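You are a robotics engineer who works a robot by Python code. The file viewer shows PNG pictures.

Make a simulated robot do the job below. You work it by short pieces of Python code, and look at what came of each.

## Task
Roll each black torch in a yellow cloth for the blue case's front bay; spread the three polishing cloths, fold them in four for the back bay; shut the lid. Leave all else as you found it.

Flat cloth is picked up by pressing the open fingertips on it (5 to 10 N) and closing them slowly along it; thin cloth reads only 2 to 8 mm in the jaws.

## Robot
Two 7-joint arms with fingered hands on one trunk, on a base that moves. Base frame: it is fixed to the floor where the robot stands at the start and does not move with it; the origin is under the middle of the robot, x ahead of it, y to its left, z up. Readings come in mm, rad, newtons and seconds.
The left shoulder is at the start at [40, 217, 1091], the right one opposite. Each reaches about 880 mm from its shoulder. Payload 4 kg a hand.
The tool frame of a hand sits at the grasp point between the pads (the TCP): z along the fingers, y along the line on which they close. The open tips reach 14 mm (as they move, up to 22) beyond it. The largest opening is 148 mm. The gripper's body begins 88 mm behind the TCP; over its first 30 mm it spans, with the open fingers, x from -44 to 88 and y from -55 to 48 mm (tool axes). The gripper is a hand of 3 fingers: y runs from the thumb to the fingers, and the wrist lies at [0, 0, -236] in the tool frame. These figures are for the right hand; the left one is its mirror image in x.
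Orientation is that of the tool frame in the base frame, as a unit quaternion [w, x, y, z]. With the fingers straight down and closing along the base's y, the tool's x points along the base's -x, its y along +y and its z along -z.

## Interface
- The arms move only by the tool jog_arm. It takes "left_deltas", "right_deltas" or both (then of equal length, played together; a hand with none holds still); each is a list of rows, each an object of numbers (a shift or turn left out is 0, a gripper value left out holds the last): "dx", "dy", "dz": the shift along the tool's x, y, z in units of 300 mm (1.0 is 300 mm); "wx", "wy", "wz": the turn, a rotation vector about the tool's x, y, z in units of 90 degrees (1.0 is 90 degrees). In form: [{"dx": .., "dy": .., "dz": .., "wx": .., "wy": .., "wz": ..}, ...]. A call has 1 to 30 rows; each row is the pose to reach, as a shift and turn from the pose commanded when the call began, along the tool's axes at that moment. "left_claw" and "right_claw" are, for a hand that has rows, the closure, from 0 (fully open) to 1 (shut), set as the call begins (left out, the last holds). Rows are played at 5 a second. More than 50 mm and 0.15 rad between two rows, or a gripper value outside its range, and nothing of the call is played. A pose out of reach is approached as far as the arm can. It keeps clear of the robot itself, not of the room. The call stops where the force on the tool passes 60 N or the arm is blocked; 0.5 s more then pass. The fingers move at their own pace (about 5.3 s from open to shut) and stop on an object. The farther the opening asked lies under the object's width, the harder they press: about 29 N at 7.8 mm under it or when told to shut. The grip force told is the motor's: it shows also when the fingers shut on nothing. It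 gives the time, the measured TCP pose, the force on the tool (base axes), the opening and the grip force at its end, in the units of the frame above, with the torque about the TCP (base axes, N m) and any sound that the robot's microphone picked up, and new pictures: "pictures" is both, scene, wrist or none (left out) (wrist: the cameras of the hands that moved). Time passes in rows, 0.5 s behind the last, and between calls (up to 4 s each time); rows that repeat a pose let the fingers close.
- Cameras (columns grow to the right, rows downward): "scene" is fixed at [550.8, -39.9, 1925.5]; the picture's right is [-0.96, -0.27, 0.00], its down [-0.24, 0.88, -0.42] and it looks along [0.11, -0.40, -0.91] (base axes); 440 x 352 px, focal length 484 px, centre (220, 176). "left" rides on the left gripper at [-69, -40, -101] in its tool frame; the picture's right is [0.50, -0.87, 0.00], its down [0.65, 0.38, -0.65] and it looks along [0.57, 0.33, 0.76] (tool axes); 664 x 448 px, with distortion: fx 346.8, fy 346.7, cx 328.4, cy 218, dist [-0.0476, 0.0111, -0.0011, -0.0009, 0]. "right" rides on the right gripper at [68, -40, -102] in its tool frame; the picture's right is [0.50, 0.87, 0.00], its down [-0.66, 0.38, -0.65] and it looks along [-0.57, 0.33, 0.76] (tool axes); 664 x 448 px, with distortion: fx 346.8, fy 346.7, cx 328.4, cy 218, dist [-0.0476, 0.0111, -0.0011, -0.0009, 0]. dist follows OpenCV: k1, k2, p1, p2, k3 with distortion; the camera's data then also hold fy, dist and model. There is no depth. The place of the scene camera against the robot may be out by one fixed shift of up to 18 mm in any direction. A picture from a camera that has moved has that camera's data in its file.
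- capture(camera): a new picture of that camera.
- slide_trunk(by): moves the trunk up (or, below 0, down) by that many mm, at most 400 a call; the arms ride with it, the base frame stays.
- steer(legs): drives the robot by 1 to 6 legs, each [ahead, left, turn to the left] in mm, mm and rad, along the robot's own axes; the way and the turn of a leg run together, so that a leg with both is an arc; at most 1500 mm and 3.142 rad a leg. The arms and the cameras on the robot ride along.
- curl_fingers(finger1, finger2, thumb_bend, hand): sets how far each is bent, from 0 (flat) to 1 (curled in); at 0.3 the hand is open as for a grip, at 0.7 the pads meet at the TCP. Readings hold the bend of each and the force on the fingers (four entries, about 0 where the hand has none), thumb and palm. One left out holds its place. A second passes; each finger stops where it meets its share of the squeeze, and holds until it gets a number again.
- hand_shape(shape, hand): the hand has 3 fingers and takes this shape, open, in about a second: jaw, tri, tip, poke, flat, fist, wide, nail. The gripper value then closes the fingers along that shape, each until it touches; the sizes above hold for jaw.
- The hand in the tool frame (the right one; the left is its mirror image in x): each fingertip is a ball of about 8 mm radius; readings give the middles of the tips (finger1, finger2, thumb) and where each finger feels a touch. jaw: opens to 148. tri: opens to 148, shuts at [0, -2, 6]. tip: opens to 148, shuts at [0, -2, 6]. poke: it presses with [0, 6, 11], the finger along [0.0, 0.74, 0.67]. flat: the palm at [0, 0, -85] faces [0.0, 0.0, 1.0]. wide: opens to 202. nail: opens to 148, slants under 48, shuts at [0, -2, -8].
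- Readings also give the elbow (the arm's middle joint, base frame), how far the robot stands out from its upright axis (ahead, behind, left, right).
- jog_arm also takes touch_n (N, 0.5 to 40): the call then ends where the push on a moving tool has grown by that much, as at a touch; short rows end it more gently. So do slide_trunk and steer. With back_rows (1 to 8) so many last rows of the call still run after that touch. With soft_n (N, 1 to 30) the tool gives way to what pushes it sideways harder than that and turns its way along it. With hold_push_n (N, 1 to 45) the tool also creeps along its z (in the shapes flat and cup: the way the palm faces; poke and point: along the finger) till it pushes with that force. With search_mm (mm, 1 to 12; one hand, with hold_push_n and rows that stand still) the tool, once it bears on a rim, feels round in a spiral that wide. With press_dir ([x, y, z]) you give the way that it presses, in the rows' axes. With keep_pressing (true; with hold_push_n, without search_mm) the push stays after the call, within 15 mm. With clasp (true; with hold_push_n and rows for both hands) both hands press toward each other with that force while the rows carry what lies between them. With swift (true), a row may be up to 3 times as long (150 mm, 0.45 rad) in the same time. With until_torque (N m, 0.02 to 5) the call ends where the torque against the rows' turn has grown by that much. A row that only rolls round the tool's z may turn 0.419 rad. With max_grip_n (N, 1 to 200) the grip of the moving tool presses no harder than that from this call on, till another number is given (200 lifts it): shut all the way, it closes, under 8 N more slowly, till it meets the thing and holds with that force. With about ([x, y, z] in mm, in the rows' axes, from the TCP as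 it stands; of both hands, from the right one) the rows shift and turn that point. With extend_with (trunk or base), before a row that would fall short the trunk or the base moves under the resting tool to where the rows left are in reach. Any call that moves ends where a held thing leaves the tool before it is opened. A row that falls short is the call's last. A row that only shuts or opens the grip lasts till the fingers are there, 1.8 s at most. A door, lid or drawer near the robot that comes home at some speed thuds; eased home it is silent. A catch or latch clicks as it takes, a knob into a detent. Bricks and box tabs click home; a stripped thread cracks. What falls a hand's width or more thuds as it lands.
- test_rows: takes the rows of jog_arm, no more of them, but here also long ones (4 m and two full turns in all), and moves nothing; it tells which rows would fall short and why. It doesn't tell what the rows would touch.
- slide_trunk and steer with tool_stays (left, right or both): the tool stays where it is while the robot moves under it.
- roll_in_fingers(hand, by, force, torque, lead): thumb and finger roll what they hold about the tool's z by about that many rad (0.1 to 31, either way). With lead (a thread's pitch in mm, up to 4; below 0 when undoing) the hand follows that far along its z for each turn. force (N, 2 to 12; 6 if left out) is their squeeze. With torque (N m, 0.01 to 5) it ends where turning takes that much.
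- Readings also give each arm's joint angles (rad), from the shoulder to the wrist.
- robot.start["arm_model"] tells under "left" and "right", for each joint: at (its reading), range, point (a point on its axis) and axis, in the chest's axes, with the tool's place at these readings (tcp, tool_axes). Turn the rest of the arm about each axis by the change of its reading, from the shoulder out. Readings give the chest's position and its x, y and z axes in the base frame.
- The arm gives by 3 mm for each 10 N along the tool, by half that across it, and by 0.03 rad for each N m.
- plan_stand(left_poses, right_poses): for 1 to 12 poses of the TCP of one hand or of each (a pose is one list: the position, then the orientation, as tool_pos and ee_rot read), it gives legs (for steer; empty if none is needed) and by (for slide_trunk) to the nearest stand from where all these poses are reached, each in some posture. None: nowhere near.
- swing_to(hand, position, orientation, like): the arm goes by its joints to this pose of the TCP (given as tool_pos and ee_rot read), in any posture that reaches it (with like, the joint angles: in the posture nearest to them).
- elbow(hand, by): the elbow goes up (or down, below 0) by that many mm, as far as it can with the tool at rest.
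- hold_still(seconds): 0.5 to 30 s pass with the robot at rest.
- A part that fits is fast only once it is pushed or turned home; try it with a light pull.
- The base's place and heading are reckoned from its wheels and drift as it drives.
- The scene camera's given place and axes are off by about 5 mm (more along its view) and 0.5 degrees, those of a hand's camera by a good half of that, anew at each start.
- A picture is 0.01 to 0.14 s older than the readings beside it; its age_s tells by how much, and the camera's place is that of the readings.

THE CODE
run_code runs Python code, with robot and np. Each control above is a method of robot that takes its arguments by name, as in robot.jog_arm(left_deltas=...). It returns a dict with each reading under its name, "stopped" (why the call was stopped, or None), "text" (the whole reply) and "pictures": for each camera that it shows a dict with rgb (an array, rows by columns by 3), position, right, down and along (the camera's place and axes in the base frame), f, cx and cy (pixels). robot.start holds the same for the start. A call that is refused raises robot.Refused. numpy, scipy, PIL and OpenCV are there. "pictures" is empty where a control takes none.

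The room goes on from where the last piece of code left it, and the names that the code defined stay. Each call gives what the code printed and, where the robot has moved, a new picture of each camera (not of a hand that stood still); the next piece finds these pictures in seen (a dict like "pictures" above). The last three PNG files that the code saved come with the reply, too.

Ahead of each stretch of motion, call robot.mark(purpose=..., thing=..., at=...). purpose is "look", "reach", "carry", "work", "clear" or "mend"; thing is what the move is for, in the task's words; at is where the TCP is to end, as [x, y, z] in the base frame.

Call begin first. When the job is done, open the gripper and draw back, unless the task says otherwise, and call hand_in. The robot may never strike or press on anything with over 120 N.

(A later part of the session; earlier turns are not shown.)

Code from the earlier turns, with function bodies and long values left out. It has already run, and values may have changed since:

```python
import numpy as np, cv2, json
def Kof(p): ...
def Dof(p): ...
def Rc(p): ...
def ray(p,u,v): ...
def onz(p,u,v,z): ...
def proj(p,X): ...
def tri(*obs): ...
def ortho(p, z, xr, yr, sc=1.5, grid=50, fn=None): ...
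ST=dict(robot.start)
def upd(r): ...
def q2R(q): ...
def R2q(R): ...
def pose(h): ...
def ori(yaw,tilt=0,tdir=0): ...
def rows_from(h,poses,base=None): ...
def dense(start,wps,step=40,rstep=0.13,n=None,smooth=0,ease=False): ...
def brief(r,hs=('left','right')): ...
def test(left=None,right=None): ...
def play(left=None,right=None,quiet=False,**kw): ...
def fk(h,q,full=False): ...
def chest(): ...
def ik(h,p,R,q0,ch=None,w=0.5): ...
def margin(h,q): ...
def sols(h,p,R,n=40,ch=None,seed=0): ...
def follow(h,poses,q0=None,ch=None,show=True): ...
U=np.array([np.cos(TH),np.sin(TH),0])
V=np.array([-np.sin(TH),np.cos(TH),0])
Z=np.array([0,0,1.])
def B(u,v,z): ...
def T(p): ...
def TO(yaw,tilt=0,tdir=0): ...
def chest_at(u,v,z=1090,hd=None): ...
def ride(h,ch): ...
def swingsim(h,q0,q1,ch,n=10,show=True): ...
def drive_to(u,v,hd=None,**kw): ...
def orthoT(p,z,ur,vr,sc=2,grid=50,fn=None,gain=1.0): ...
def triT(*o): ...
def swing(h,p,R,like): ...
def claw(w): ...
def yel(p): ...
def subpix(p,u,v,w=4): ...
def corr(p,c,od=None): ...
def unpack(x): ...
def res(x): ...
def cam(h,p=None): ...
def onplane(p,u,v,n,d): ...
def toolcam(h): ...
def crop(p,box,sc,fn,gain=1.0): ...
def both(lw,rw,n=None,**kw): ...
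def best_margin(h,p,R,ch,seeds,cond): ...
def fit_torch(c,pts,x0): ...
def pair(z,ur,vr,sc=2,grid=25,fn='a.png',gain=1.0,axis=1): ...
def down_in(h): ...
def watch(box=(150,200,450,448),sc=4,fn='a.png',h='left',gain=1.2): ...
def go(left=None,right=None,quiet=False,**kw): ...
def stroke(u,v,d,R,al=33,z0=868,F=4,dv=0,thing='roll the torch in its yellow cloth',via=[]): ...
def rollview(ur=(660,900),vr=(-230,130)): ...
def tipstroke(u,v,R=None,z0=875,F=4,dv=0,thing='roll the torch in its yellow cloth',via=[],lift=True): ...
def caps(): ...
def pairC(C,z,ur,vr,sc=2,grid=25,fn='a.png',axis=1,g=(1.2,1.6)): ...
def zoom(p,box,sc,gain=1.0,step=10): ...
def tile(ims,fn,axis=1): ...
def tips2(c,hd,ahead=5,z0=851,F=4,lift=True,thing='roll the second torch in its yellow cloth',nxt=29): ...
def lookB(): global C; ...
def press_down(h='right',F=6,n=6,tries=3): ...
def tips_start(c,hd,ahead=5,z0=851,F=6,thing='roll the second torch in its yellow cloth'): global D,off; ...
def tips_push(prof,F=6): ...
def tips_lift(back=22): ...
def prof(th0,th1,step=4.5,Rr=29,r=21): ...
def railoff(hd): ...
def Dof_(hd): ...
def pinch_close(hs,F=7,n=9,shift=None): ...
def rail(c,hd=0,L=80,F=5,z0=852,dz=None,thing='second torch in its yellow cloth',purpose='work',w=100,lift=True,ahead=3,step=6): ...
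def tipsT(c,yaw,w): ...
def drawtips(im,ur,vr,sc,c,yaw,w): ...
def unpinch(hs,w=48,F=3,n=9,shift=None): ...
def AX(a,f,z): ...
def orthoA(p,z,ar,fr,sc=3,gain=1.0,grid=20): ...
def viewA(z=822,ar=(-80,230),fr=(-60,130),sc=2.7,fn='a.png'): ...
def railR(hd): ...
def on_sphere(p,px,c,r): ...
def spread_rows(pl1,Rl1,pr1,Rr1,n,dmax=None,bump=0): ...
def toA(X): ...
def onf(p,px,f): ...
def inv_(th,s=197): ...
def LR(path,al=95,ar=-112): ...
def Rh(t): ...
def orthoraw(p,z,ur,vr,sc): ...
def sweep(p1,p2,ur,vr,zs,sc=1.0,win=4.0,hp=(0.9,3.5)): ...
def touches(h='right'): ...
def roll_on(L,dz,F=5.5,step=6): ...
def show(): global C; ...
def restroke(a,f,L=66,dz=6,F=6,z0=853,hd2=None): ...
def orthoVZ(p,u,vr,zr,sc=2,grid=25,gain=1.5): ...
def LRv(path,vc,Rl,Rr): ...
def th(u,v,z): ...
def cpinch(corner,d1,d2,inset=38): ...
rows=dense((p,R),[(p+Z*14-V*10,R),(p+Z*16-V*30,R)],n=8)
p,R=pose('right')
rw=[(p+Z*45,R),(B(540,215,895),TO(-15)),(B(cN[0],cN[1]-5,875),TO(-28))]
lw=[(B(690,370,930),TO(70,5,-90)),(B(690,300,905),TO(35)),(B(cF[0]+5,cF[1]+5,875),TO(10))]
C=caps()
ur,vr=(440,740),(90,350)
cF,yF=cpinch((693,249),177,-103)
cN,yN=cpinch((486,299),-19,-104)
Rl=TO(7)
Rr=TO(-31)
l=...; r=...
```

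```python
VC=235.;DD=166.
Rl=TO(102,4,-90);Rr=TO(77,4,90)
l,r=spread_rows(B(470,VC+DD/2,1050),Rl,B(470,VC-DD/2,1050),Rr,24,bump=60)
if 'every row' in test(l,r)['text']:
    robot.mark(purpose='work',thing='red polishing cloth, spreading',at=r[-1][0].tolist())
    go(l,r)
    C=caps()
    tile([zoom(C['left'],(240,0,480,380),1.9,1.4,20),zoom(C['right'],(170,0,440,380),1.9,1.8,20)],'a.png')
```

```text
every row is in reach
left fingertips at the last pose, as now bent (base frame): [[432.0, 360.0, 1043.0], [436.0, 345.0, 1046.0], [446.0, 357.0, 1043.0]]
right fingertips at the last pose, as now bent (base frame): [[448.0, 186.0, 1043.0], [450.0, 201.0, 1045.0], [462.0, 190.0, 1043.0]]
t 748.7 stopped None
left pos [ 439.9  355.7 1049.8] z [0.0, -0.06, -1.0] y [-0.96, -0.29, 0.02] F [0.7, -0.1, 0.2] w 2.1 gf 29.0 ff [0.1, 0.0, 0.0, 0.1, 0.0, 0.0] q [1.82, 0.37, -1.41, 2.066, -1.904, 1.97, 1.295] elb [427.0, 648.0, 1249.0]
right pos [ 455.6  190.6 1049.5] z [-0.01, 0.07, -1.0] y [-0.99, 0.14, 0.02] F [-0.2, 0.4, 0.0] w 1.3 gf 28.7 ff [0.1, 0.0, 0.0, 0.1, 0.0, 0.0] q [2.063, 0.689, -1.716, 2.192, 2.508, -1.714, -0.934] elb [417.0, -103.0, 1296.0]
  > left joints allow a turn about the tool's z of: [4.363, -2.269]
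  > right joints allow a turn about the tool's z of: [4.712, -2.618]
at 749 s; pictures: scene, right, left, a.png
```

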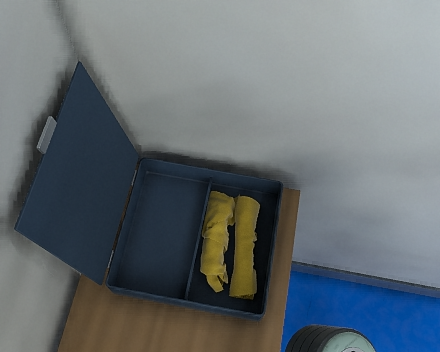

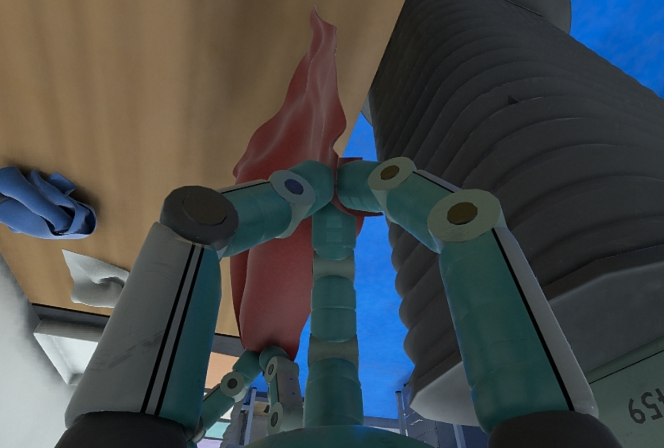

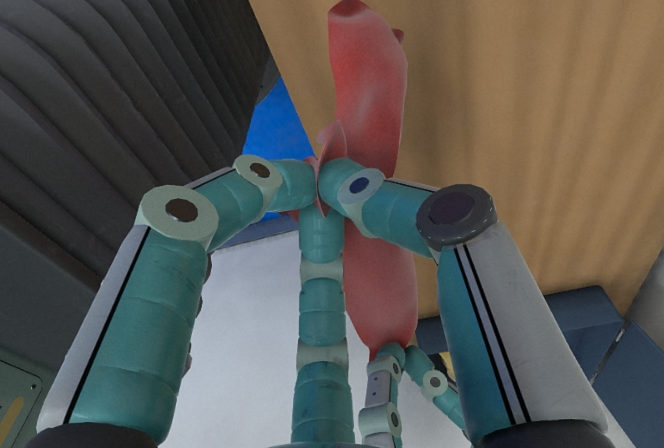

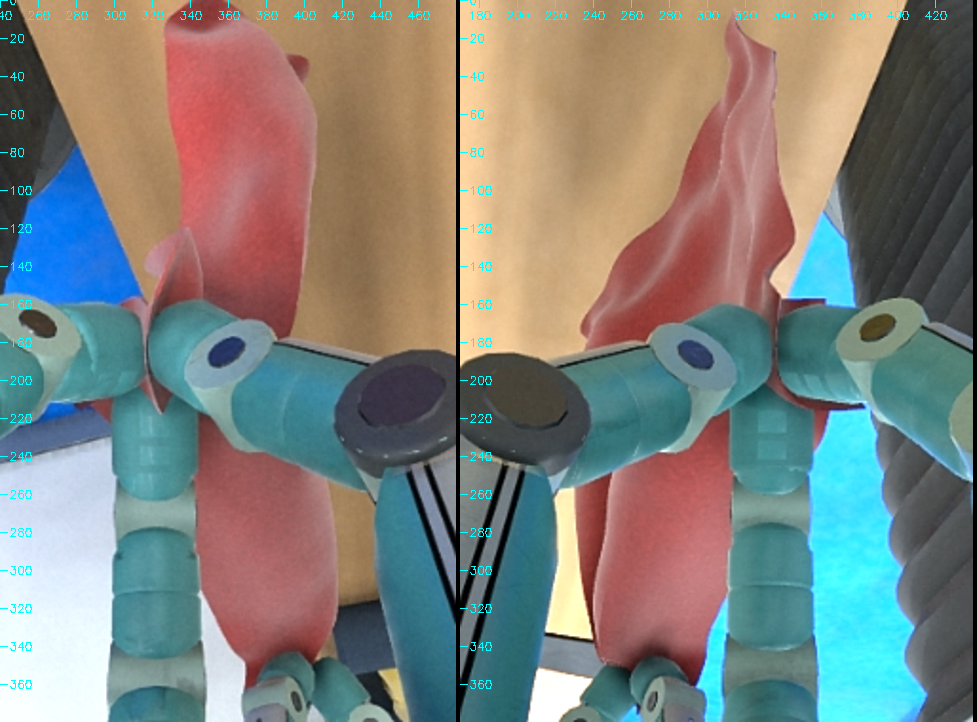

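```python
DD=171.;Rl=TO(126,4,-90)
l,r=both([(B(465,VC+DD/2,1042),Rl)],[(B(465,VC-DD/2,1042),Rr)],n=6)
go(l,r)
C=caps()
tile([zoom(C['left'],(200,0,480,380),1.9,1.4,20),zoom(C['right'],(170,0,440,380),1.9,1.8,20)],'a.png')
```

```text
t 750.7 stopped None
left pos [ 436.7  358.5 1041.7] z [0.01, -0.07, -1.0] y [-0.75, -0.66, 0.04] F [0.0, -3.0, -0.2] w 2.1 gf 29.5 ff [0.0, 0.0, 0.1, 0.0, 0.0, 0.0] q [1.772, 0.379, -1.374, 2.103, -1.96, 2.004, 1.731] elb [430.0, 651.0, 1233.0]
right pos [ 450.4  189.2 1042. ] z [-0.0, 0.08, -1.0] y [-0.99, 0.14, 0.01] F [0.7, 4.1, 0.0] w 1.3 gf 29.0 ff [0.0, 0.0, 0.0, 0.1, 0.0, 0.0] q [2.049, 0.7, -1.714, 2.229, 2.477, -1.695, -0.916] elb [417.0, -106.0, 1291.0]
  > left joints allow a turn about the tool's z of: [4.712, -1.745]
  > right joints allow a turn about the tool's z of: [4.712, -2.618]
at 751 s; pictures: scene, right, left, a.png
```

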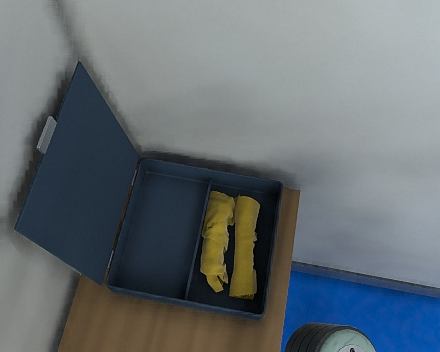

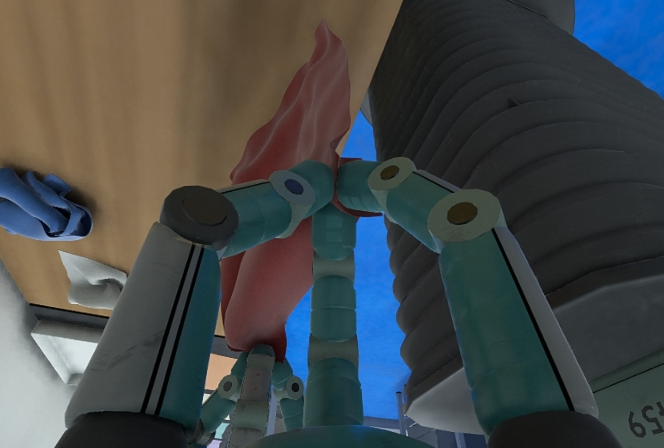

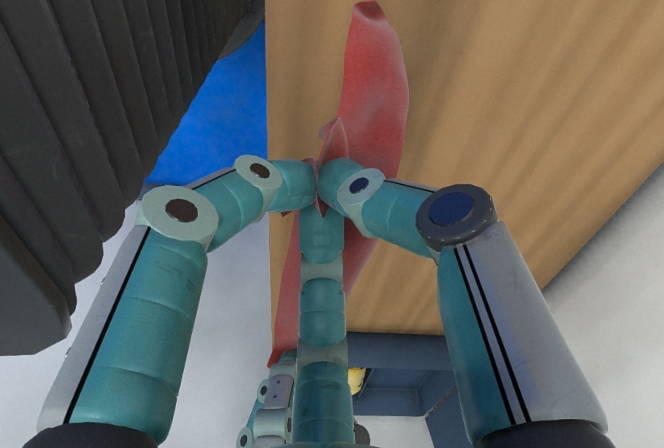

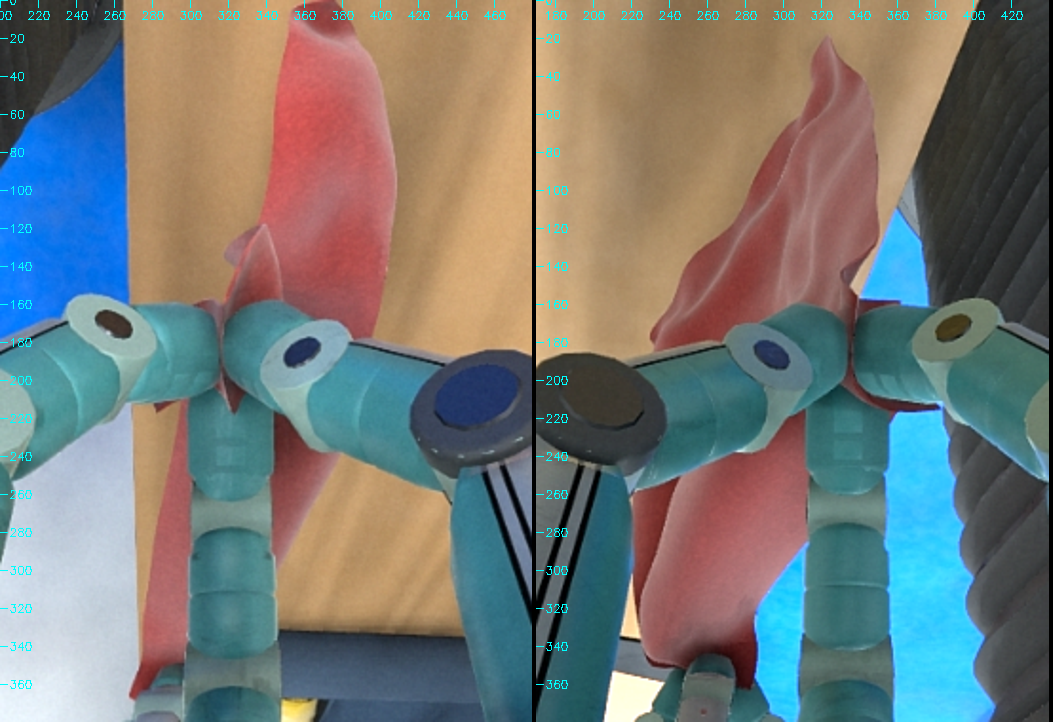

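```python
print(T(C['left']['position']),T(C['right']['position']))
for a in [(353,8),(362,0),(378,2),(386,20),(405,80)]:
    o,d=ray(C['left'],*a);print(a,[T(o+d*(z-o[2])/d[2]).tolist() for z in(900,860,835)])
for b in [(231,175),(243,150),(252,130),(277,113),(323,19),(341,42)]:
    o,d=ray(C['right'],*b);print(b,[T(o+d*(z-o[2])/d[2]).tolist() for z in(900,860,835)])
```

```text
[ 457.2  405.2 1136. ] [ 488.4   66.  1138.9]
(353, 8) [[479.78116228347983, 350.6178869978158, 900.0], [483.6014392852787, 341.36057745398534, 860.0], [485.98911241140297, 335.57475898909126, 835.0]]
(362, 0) [[484.4403382790459, 355.5065396228643, 900.0], [489.05038694151403, 347.0779000639828, 860.0], [491.93166735555667, 341.81000033968184, 835.0]]
(378, 2) [[494.1734629240874, 355.5951004854617, 900.0], [500.43336255199074, 347.18147277837346, 860.0], [504.3457998194302, 341.9229554614433, 835.0]]
(386, 20) [[501.1636004479184, 346.4283718672276, 900.0], [508.6083903924265, 336.46090234548836, 860.0], [513.261384107744, 330.2312338944013, 835.0]]
(405, 80) [[522.8581732615241, 310.6128270930665, 900.0], [533.9803857405791, 294.5743050287774, 860.0], [540.9317685399884, 284.5502287385968, 835.0]]
(231, 175) [[520.1883257761842, 270.1290289298009, 900.0], [525.5173496182349, 304.2979674970307, 860.0], [528.8479895195167, 325.65355410154933, 835.0]]
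(243, 150) [[513.4865480373958, 240.8748651508216, 900.0], [517.693612334701, 270.14629897309266, 860.0], [520.3230275205167, 288.44094511201206, 835.0]]
(252, 130) [[509.16555185300865, 220.05105068775129, 900.0], [512.649228550659, 245.83632332929108, 860.0], [514.8265264866906, 261.95211873025346, 835.0]]
(277, 113) [[493.3004479493833, 199.80285105072772, 900.0], [494.12811225049745, 222.1983274722009, 860.0], [494.64540243869385, 236.19550023562158, 835.0]]
(323, 19) [[478.6494922597037, 127.76660995497518, 900.0], [477.024407422251, 138.10233873707298, 860.0], [476.00872939884306, 144.56216922588413, 835.0]]
(341, 42) [[463.60479444914284, 137.3275970215113, 900.0], [459.4610432272955, 149.26395195305653, 860.0], [456.87119871364075, 156.72417378527226, 835.0]]
at 751 s; pictures: none, as the robot has not moved
```

```python
Rl=TO(110,4,-90)
robot.mark(purpose='work',thing='red polishing cloth, spreading',at=B(465,VC-92,1042).tolist())
DD=180.
l,r=both([(B(465,VC+DD/2,1042),Rl)],[(B(465,VC-DD/2,1042),Rr)],n=6)
r_=play(l,r,left_claw=1.0,right_claw=1.0,max_grip_n=5)
print(np.linalg.norm(pose('left')[0]-pose('right')[0]),ST['left_fingertips'],ST['right_fingertips'])
C=caps()
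tile([zoom(C['left'],(200,0,480,380),1.9,1.4,20),zoom(C['right'],(170,0,440,380),1.9,1.8,20)],'a.png')
```

```text
t 752.6 stopped None
left pos [ 435.8  362.3 1042.4] z [0.01, -0.07, -1.0] y [-0.91, -0.42, 0.03] F [-0.5, -3.5, -0.5] w 1.3 gf 5.2 ff [0.1, 0.0, 0.0, 0.1, 0.0, 0.0] q [1.792, 0.394, -1.398, 2.105, -1.923, 1.969, 1.452] elb [426.0, 656.0, 1239.0]
right pos [ 450.5  183.8 1041.9] z [-0.0, 0.07, -1.0] y [-0.99, 0.14, 0.01] F [0.3, 4.2, -0.1] w 0.5 gf 5.0 ff [0.0, 0.1, 0.0, 0.1, 0.1, 0.0] q [2.053, 0.712, -1.717, 2.232, 2.48, -1.703, -0.92] elb [414.0, -110.0, 1291.0]
  > left joints allow a turn about the tool's z of: [4.363, -2.094]
  > right joints allow a turn about the tool's z of: [4.712, -2.618]
179.10496922196214 [[-6.9, 6.9, 5.9], [11.3, 8.0, 6.2], [0.3, -7.1, 6.0]] [[7.3, 5.8, 7.0], [-9.9, 5.6, 5.7], [0.5, -8.1, 6.0]]
at 753 s; pictures: scene, right, left, a.png
```

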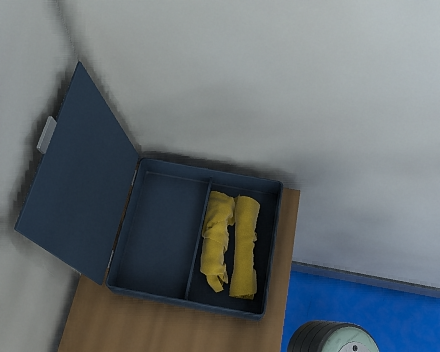

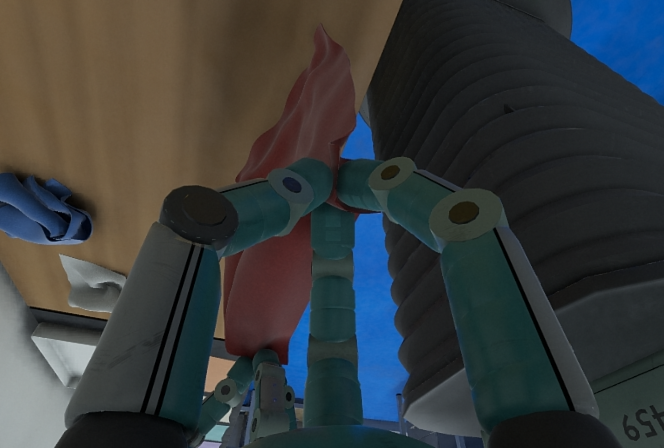

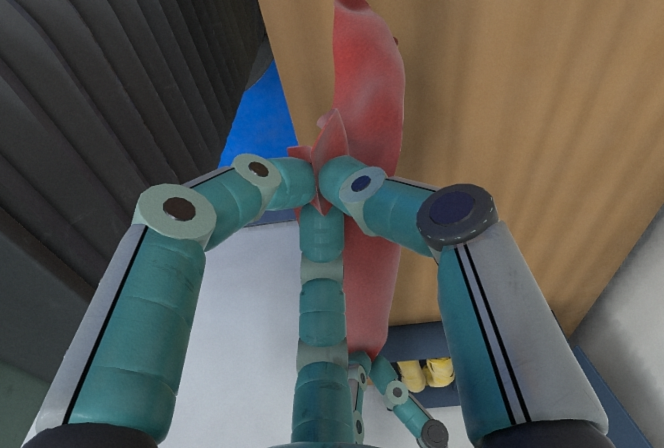

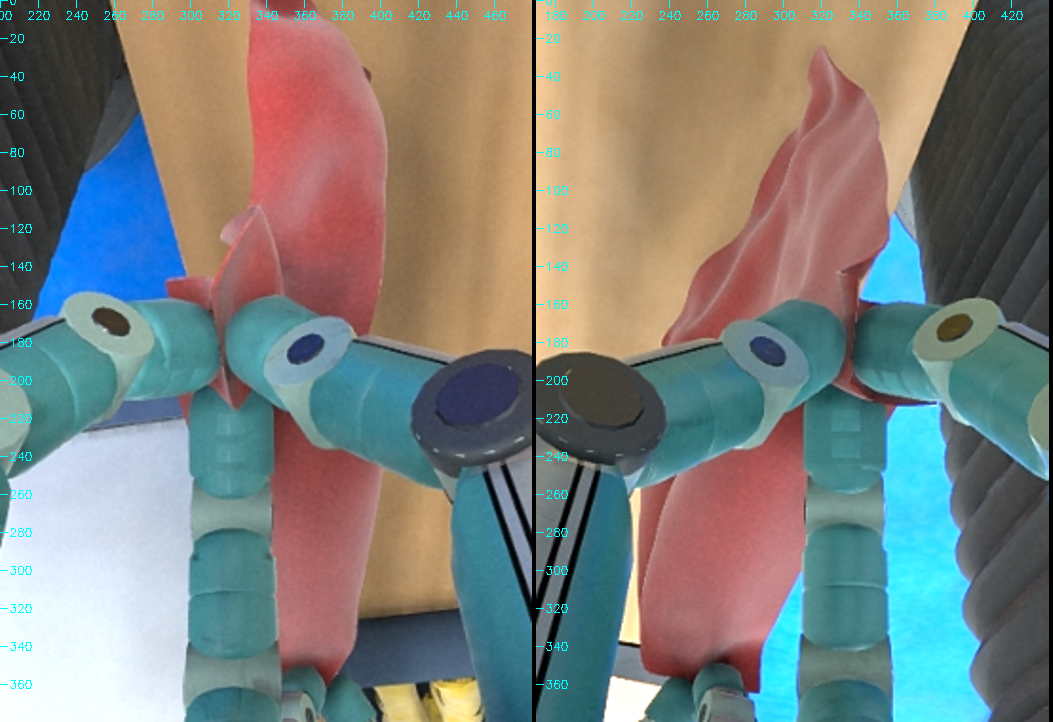

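```python
DD=194.
l,r=both([(B(465,VC+DD/2,1042),Rl)],[(B(465,VC-DD/2,1042),Rr)],n=7)
r_=play(l,r)
print(np.linalg.norm(pose('left')[0]-pose('right')[0]),ST['left_fingertips'],ST['right_fingertips'])
C=caps()
tile([zoom(C['left'],(200,0,480,380),1.9,1.4,20),zoom(C['right'],(170,0,440,380),1.9,1.8,20)],'a.png')
```

```text
t 755.7 stopped None
left pos [ 434.7  371.  1041.5] z [0.0, -0.07, -1.0] y [-0.91, -0.42, 0.03] F [0.4, -2.9, -0.4] w 1.8 gf 4.9 ff [0.1, 0.0, 0.0, 0.0, 0.0, 0.0] q [1.792, 0.419, -1.4, 2.119, -1.92, 1.97, 1.44] elb [423.0, 664.0, 1239.0]
right pos [ 451.2  177.2 1041.9] z [-0.01, 0.06, -1.0] y [-0.99, 0.14, 0.02] F [0.1, 3.5, -0.2] w 0.3 gf 5.1 ff [0.0, 0.1, 0.0, 0.0, 0.0, 0.0] q [2.054, 0.726, -1.724, 2.227, 2.494, -1.719, -0.932] elb [412.0, -114.0, 1290.0]
  > left joints allow a turn about the tool's z of: [4.363, -2.094]
  > right joints allow a turn about the tool's z of: [4.712, -2.618]
194.5015424103367 [[-7.0, 8.1, 4.8], [7.8, 8.8, 4.1], [0.3, -7.1, 6.0]] [[6.8, 6.5, 6.4], [-9.9, 5.6, 5.7], [0.5, -8.1, 6.0]]
at 756 s; pictures: scene, right, left, a.png
```

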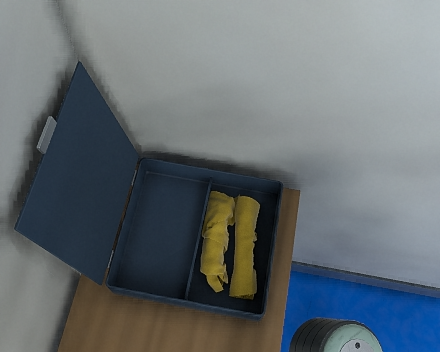

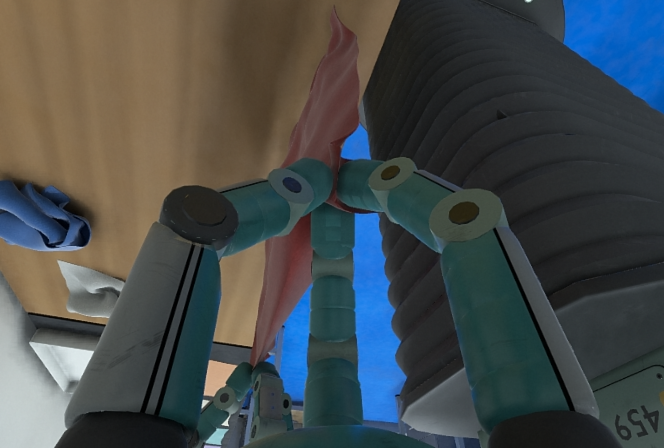

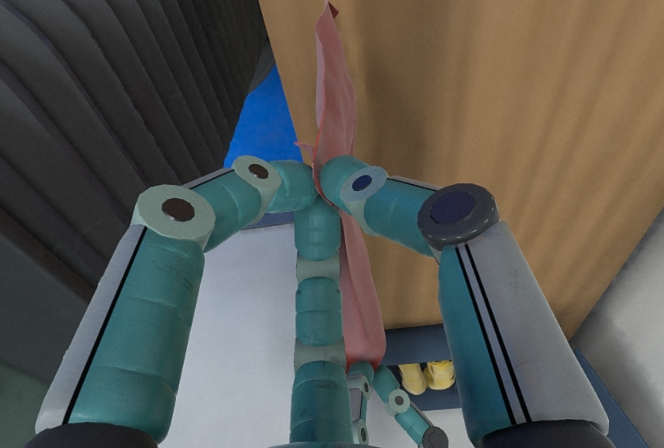

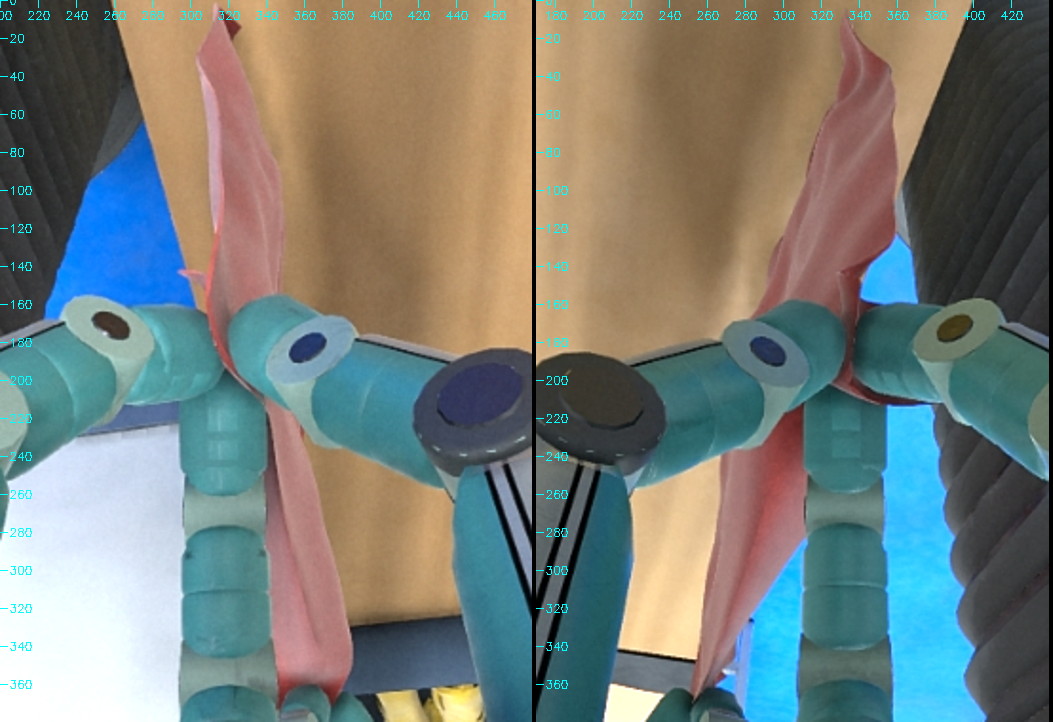

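```python
Rl=TO(106,4,-90);Rr=TO(77,4,90);DD=192.
lw,rw=LRv([(470,1022,DD),(490,1002,DD),(565,930,DD),(650,850,DD),(692,826,DD)],VC,Rl,Rr)
l,r=both(lw,rw,step=13,smooth=2);print(len(l))
if 'every row' in test(l,r)['text']:
    robot.mark(purpose='work',thing='red polishing cloth, spreading',at=r[-1][0].tolist())
    go(l,r,left_claw=1.0,right_claw=1.0,max_grip_n=15)
    C=caps()
    pairC(C,802,(430,730),(90,380),2.3,25,'a.png',g=(1.5,1.7))
```

```text
25
every row is in reach
left fingertips at the last pose, as now bent (base frame): [[653.0, 392.0, 821.0], [657.0, 379.0, 822.0], [669.0, 390.0, 820.0]]
right fingertips at the last pose, as now bent (base frame): [[671.0, 192.0, 820.0], [673.0, 209.0, 821.0], [686.0, 197.0, 820.0]]
t 763.7 stopped None
left pos [662.5 388.1 825.8] z [0.01, -0.07, -1.0] y [-0.94, -0.35, 0.02] F [-0.3, -1.3, -0.1] w 1.3 gf 15.3 ff [0.0, 0.0, 0.0, 0.0, 0.0, 0.0] q [1.457, 0.209, -1.679, 1.14, -2.058, 1.607, 0.73] elb [453.0, 592.0, 1113.0]
right pos [678.6 197.2 825.6] z [-0.01, 0.07, -1.0] y [-0.99, 0.13, 0.02] F [0.0, 2.3, 0.1] w 0.0 gf 14.8 ff [0.1, 0.1, 0.0, 0.0, 0.0, 0.0] q [1.461, 0.44, -1.681, 1.258, 2.046, -1.599, -1.63] elb [483.0, -16.0, 1116.0]
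  > left joints allow a turn about the tool's z of: [3.665, -2.618]
  > right joints allow a turn about the tool's z of: [5.061, -1.396]
at 764 s; pictures: scene, right, left, a.png
```

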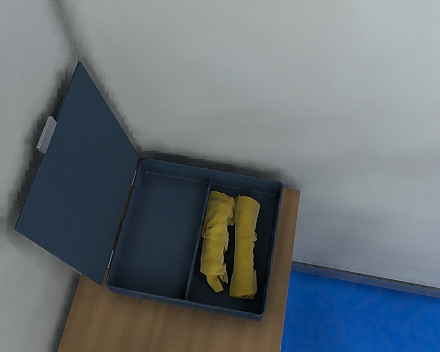

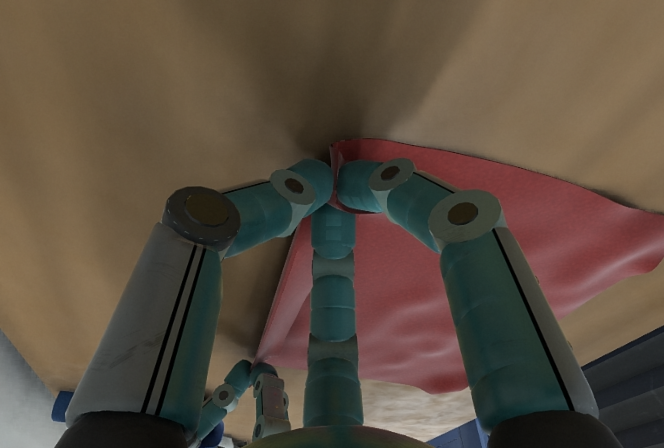

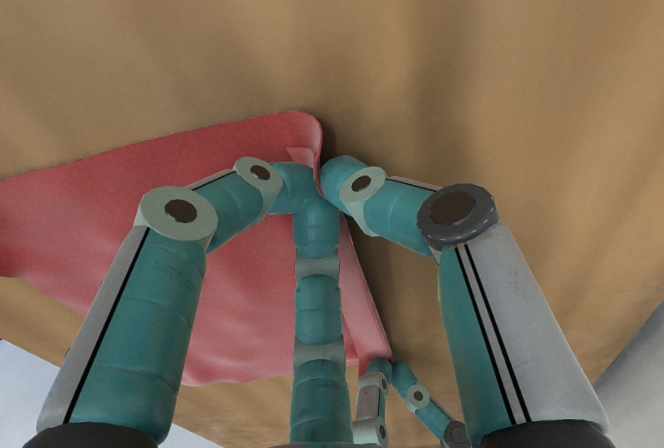

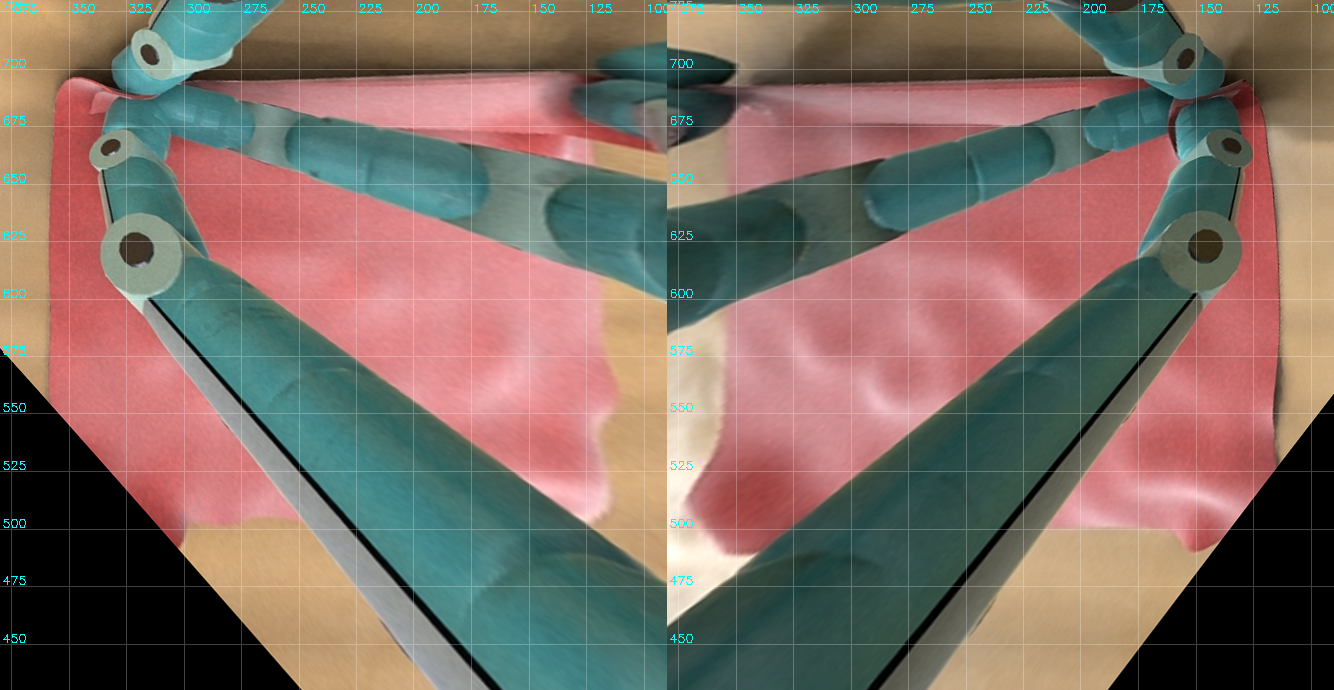

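```python
VC2=237.
Rl=TO(106,0,-90);Rr=TO(77,0,90)
lw,rw=LRv([(655,866,DD),(602,886,DD),(556,866,DD),(528,835,DD),(521,823,DD)],VC2,Rl,Rr)
l,r=both(lw,rw,step=12,smooth=2);print(len(l))
if 'every row' in test(l,r)['text']:
    robot.mark(purpose='work',thing='red polishing cloth, first fold',at=r[-1][0].tolist())
    go(l,r)
    C=caps()
    pairC(C,804,(450,660),(90,380),2.3,25,'a.png',g=(1.5,1.7))
```

```text
19
every row is in reach
left fingertips at the last pose, as now bent (base frame): [[482.0, 379.0, 818.0], [486.0, 369.0, 820.0], [497.0, 379.0, 817.0]]
right fingertips at the last pose, as now bent (base frame): [[500.0, 179.0, 817.0], [502.0, 195.0, 817.0], [514.0, 184.0, 817.0]]
t 768.0 stopped None
left pos [490.2 375.8 824.4] z [0.01, 0.0, -1.0] y [-0.93, -0.35, -0.01] F [-0.1, -1.9, 1.5] w 1.3 gf 15.6 ff [0.1, 0.1, 0.1, 0.1, 0.0, 0.0] q [1.45, 0.363, -1.735, 1.927, -2.279, 1.707, 1.347] elb [437.0, 646.0, 1110.0]
right pos [506.4 186.  823.2] z [0.0, 0.0, -1.0] y [-0.99, 0.14, -0.0] F [0.3, 2.5, 0.4] w 0.0 gf 15.1 ff [0.0, 0.0, 0.1, 0.0, 0.1, 0.0] q [1.517, 0.632, -1.833, 2.049, 1.852, -1.581, -1.0] elb [459.0, -82.0, 1133.0]
  > left joints allow a turn about the tool's z of: [4.538, -2.094]
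  > right joints allow a turn about the tool's z of: [4.189, -2.094]
at 768 s; pictures: scene, right, left, a.png
```

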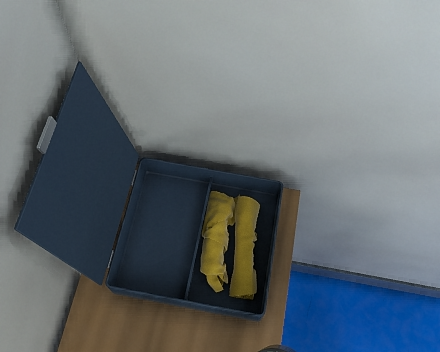

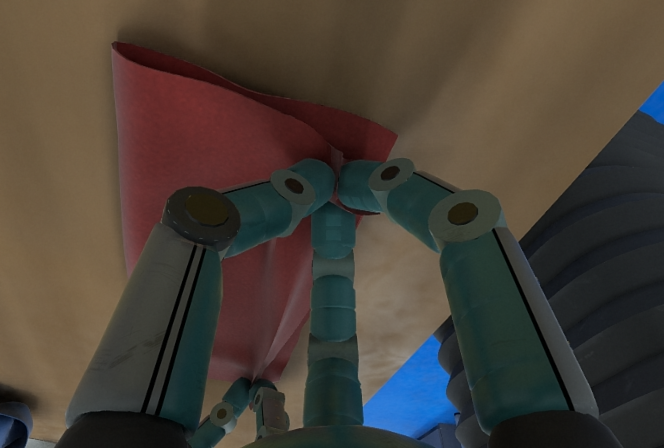

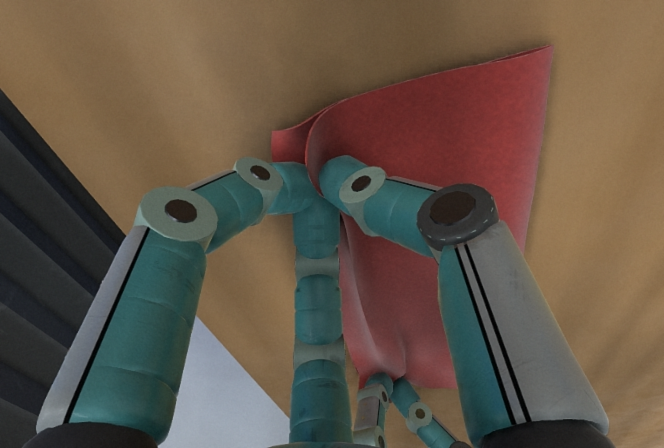

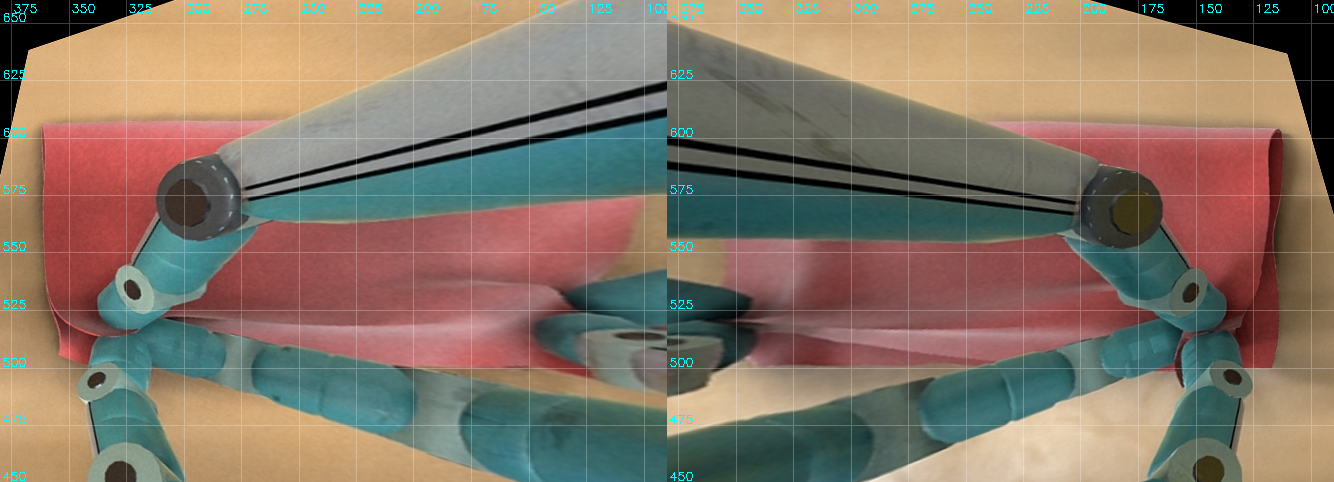

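```python
robot.mark(purpose='clear',thing='red polishing cloth, first fold',at=B(530,170,900).tolist())
pl,Rl0=pose('left');pr,Rr0=pose('right')
l=[(pl+(V*3-U*2)*k/6,Rl0) for k in range(1,7)];r=[(pr+(-V*4-U*2)*k/6,Rr0) for k in range(1,7)]
go(l,r,left_claw=claw(40),right_claw=claw(40),max_grip_n=200,quiet=True)
pl,Rl0=pose('left');pr,Rr0=pose('right')
lw=[(pl+Z*30,Rl0),(B(545,400,930),TO(100,8,-90)),(B(570,440,975),TO(95,12,-90))]
rw=[(pr+Z*30,Rr0),(B(540,180,900),TO(40)),(B(553,232,915),TO(0))]
l,r=both(lw,rw,step=18,smooth=2,ease=True)
if 'every row' in test(l,r)['text']:
    robot.mark(purpose='reach',thing='red polishing cloth, middle of the strip',at=B(553,235,816).tolist())
    go(l,r,left_claw=claw(100),right_claw=claw(60),quiet=True)
    C=caps()
    pairC(C,806,(450,660),(90,380),2.3,25,'a.png',g=(1.5,1.7))
```

```text
every row is in reach
left fingertips at the last pose, as now bent (base frame): [[513.0, 506.0, 964.0], [522.0, 460.0, 974.0], [559.0, 490.0, 968.0]]
right fingertips at the last pose, as now bent (base frame): [[505.0, 289.0, 909.0], [555.0, 294.0, 910.0], [534.0, 250.0, 909.0]]
at 774 s; pictures: scene, right, left, a.png
```

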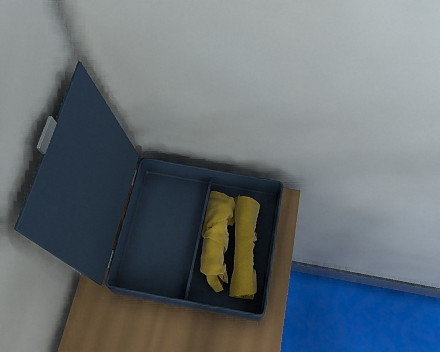

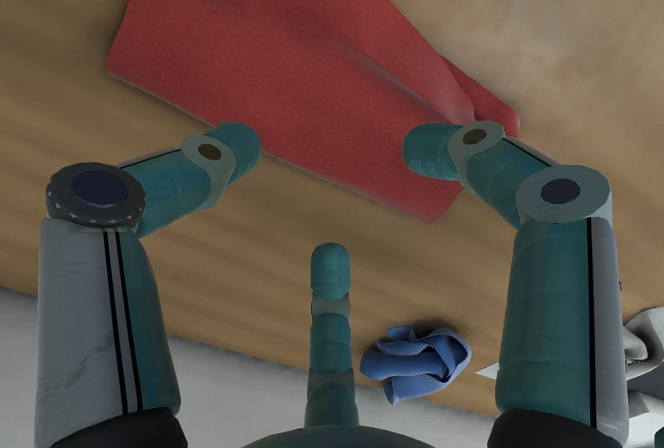

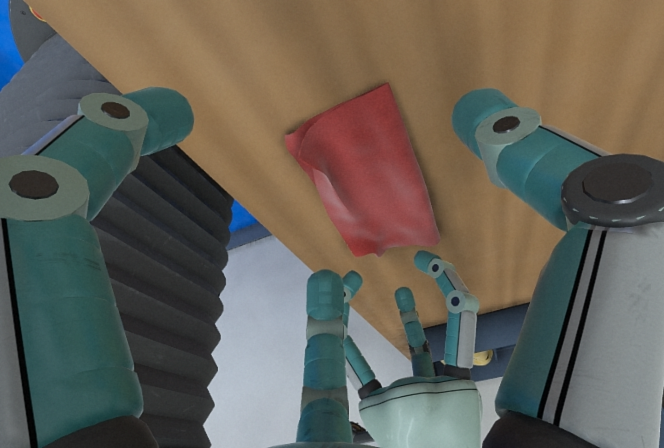

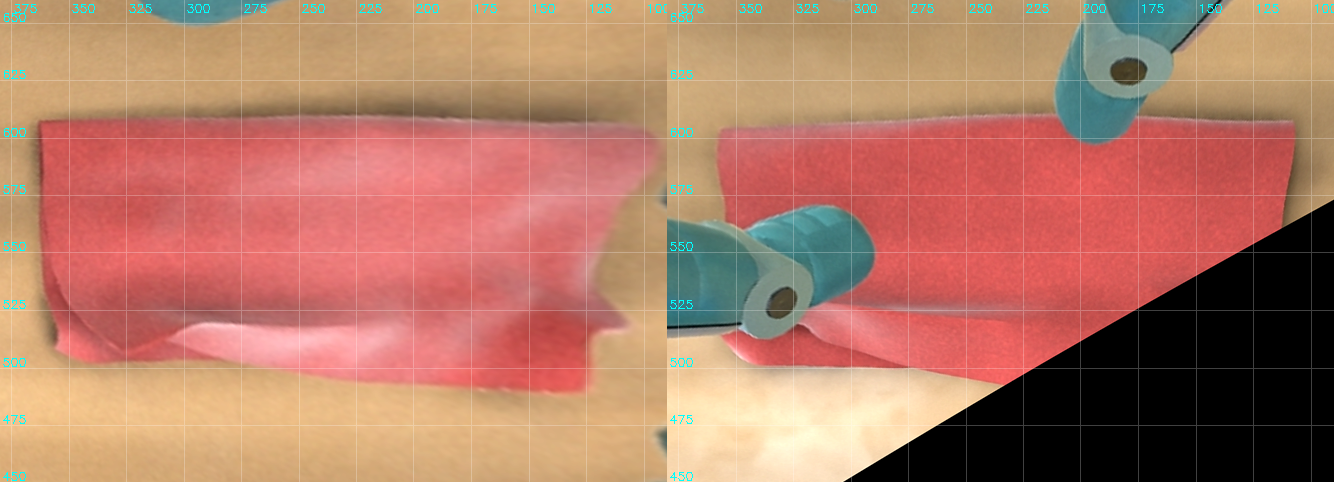

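```python
tile([zoom(C['left'],(275,75,400,215),5,1.5,10),zoom(C['right'],(390,20,540,170),4.6,1.8,10)],'a.png')
print(T(C['left']['position']),T(C['right']['position']))
```

```text
[ 604.8  529.9 1057.5] [ 483.3  191.2 1018.3]
at 774 s; pictures: a.png
```

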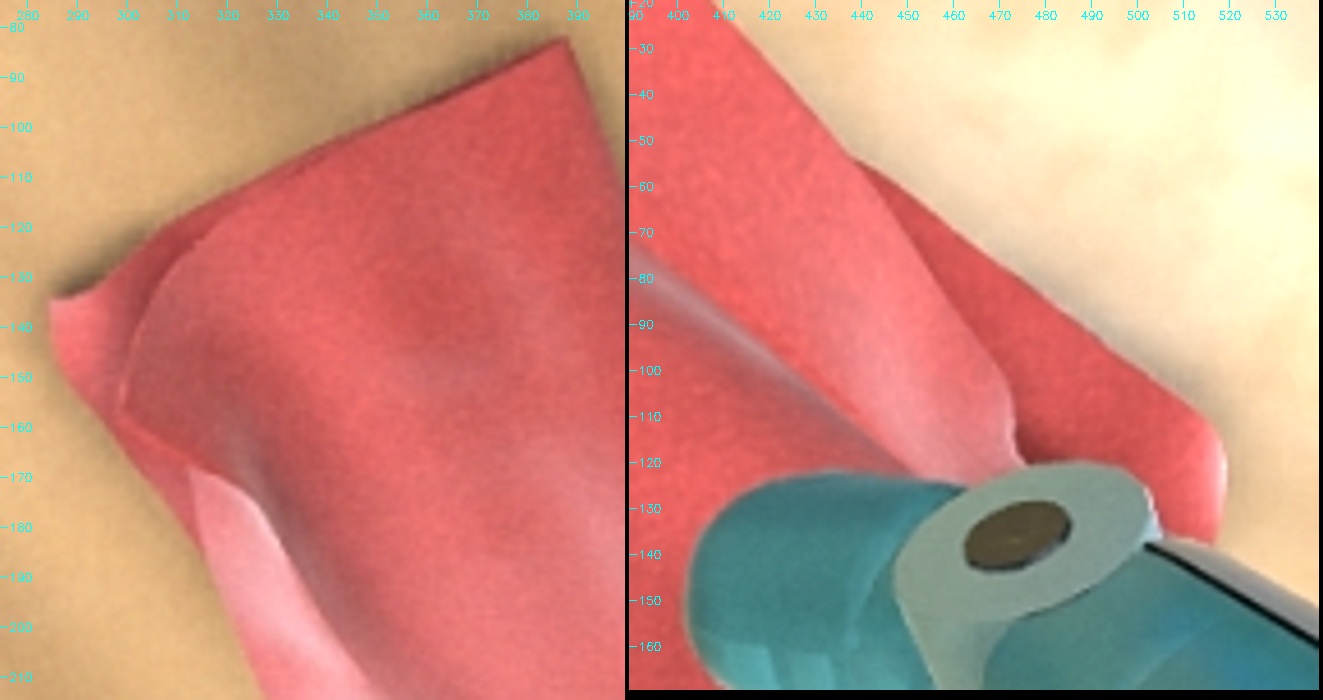

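```python
r_=upd(robot.curl_fingers(finger1=.685,finger2=.685,thumb_bend=.50,hand='right'))
ft=np.array(ST['right_fingertips']);print(ft,ST['right_bend'])
Rr=TO(0);mid=(ft[:2,1].mean()+ft[2,1])/2
tg=B(553,236.5,0)-Rr.apply([0,mid,0]);print(T(tg))
rows=dense(pose('right'),[(tg+Z*850,Rr),(tg+Z*822,Rr)],step=13,smooth=1)
go(right=rows,quiet=True)
press_down('right',F=6,n=5)
print(T(pose('right')[0]),ST['right_ft_force'],ST['right_fingertips'],ST['right_bend'])
C=caps()
tile([zoom(C['left'],(240,60,480,300),2.6,1.5,20),np.clip(C['right']['rgb']*1.7,0,255).astype(np.uint8)],'a.png')
```

```text
[[ 10.1   5.8   6.2]
 [-10.    6.5   6.1]
 [  0.4 -44.7   5.5]] [0.68, 0.68, 0.5]
[553.  255.8   0. ]
[552.8 256.3 815.8] [-0.3, -0.1, 6.3] [[10.1, 5.8, 6.2], [-10.1, 5.3, 5.5], [0.4, -44.7, 5.5]] [0.68, 0.68, 0.5]
at 779 s; pictures: scene, right, a.png
```

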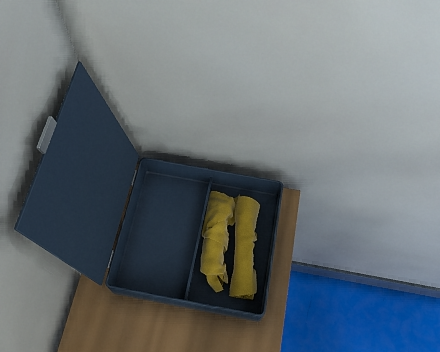

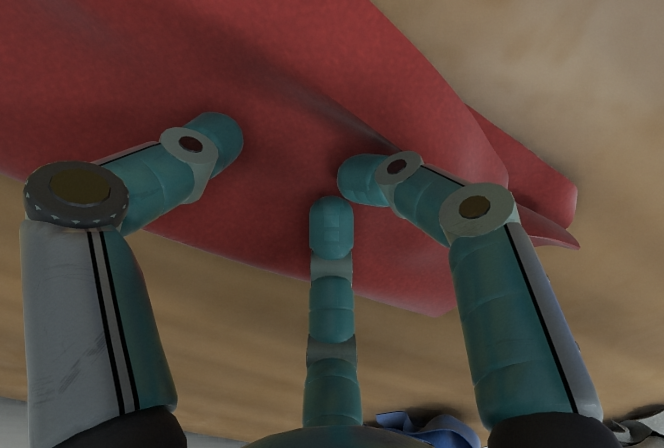

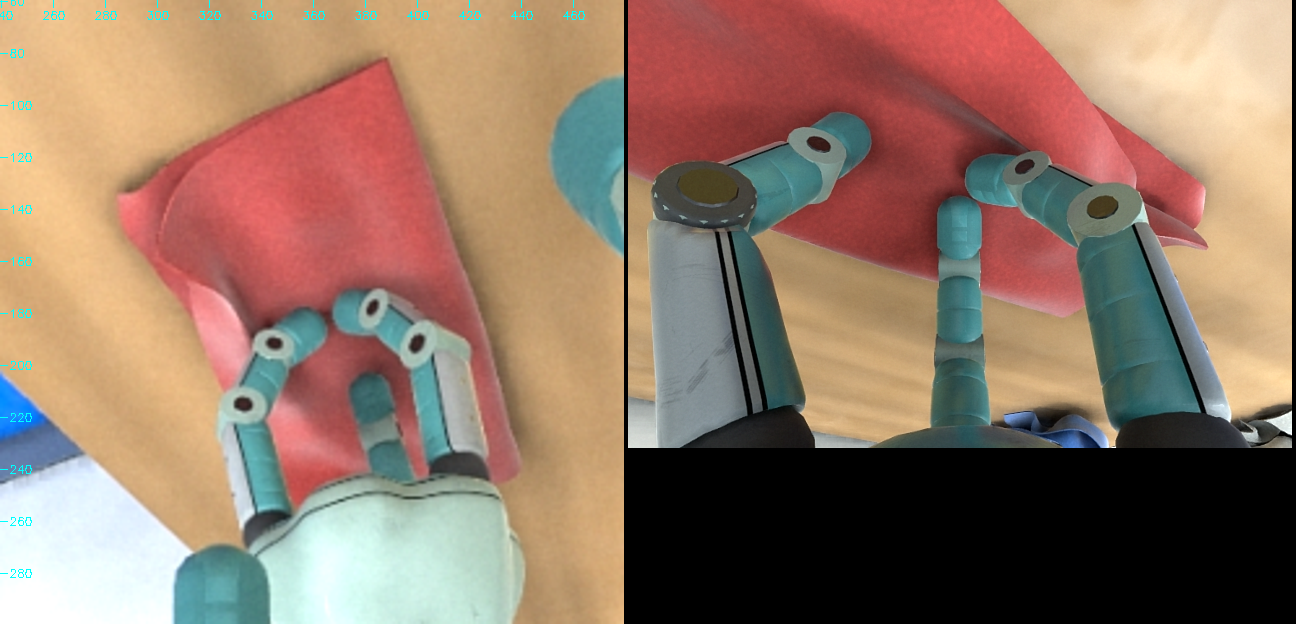

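```python
robot.mark(purpose='work',thing='red polishing cloth, second fold',at=pose('right')[0].tolist())
for b in (.60,.74):
    r_=upd(robot.curl_fingers(thumb_bend=b,hand='right'))
    print(ST['right_fingertips'],ST['right_bend'],ST['right_ft_force'],ST['right_gripper_width'],ST['right_gripper_force'],ST['right_finger forces'])
C=caps()
tile([zoom(C['left'],(240,60,480,300),2.6,1.5,20),np.clip(C['right']['rgb']*1.7,0,255).astype(np.uint8)],'a.png')
```

```text
[[10.1, 5.8, 6.2], [-8.9, 6.2, 6.0], [-0.3, -28.2, 6.2]] [0.68, 0.68, 0.6] [0.4, -1.0, 6.3] 19.8 0.0 [0.1, 0.0, 0.1, 0.0, 0.1, 0.0]
[[9.2, 7.8, 6.5], [-9.5, 6.7, 6.7], [0.2, -9.4, 5.7]] [0.68, 0.68, 0.69] [0.3, -1.7, 6.1] 3.9 0.0 [0.1, 0.0, 0.0, 0.0, 0.0, 0.0]
at 781 s; pictures: scene, right, a.png
```

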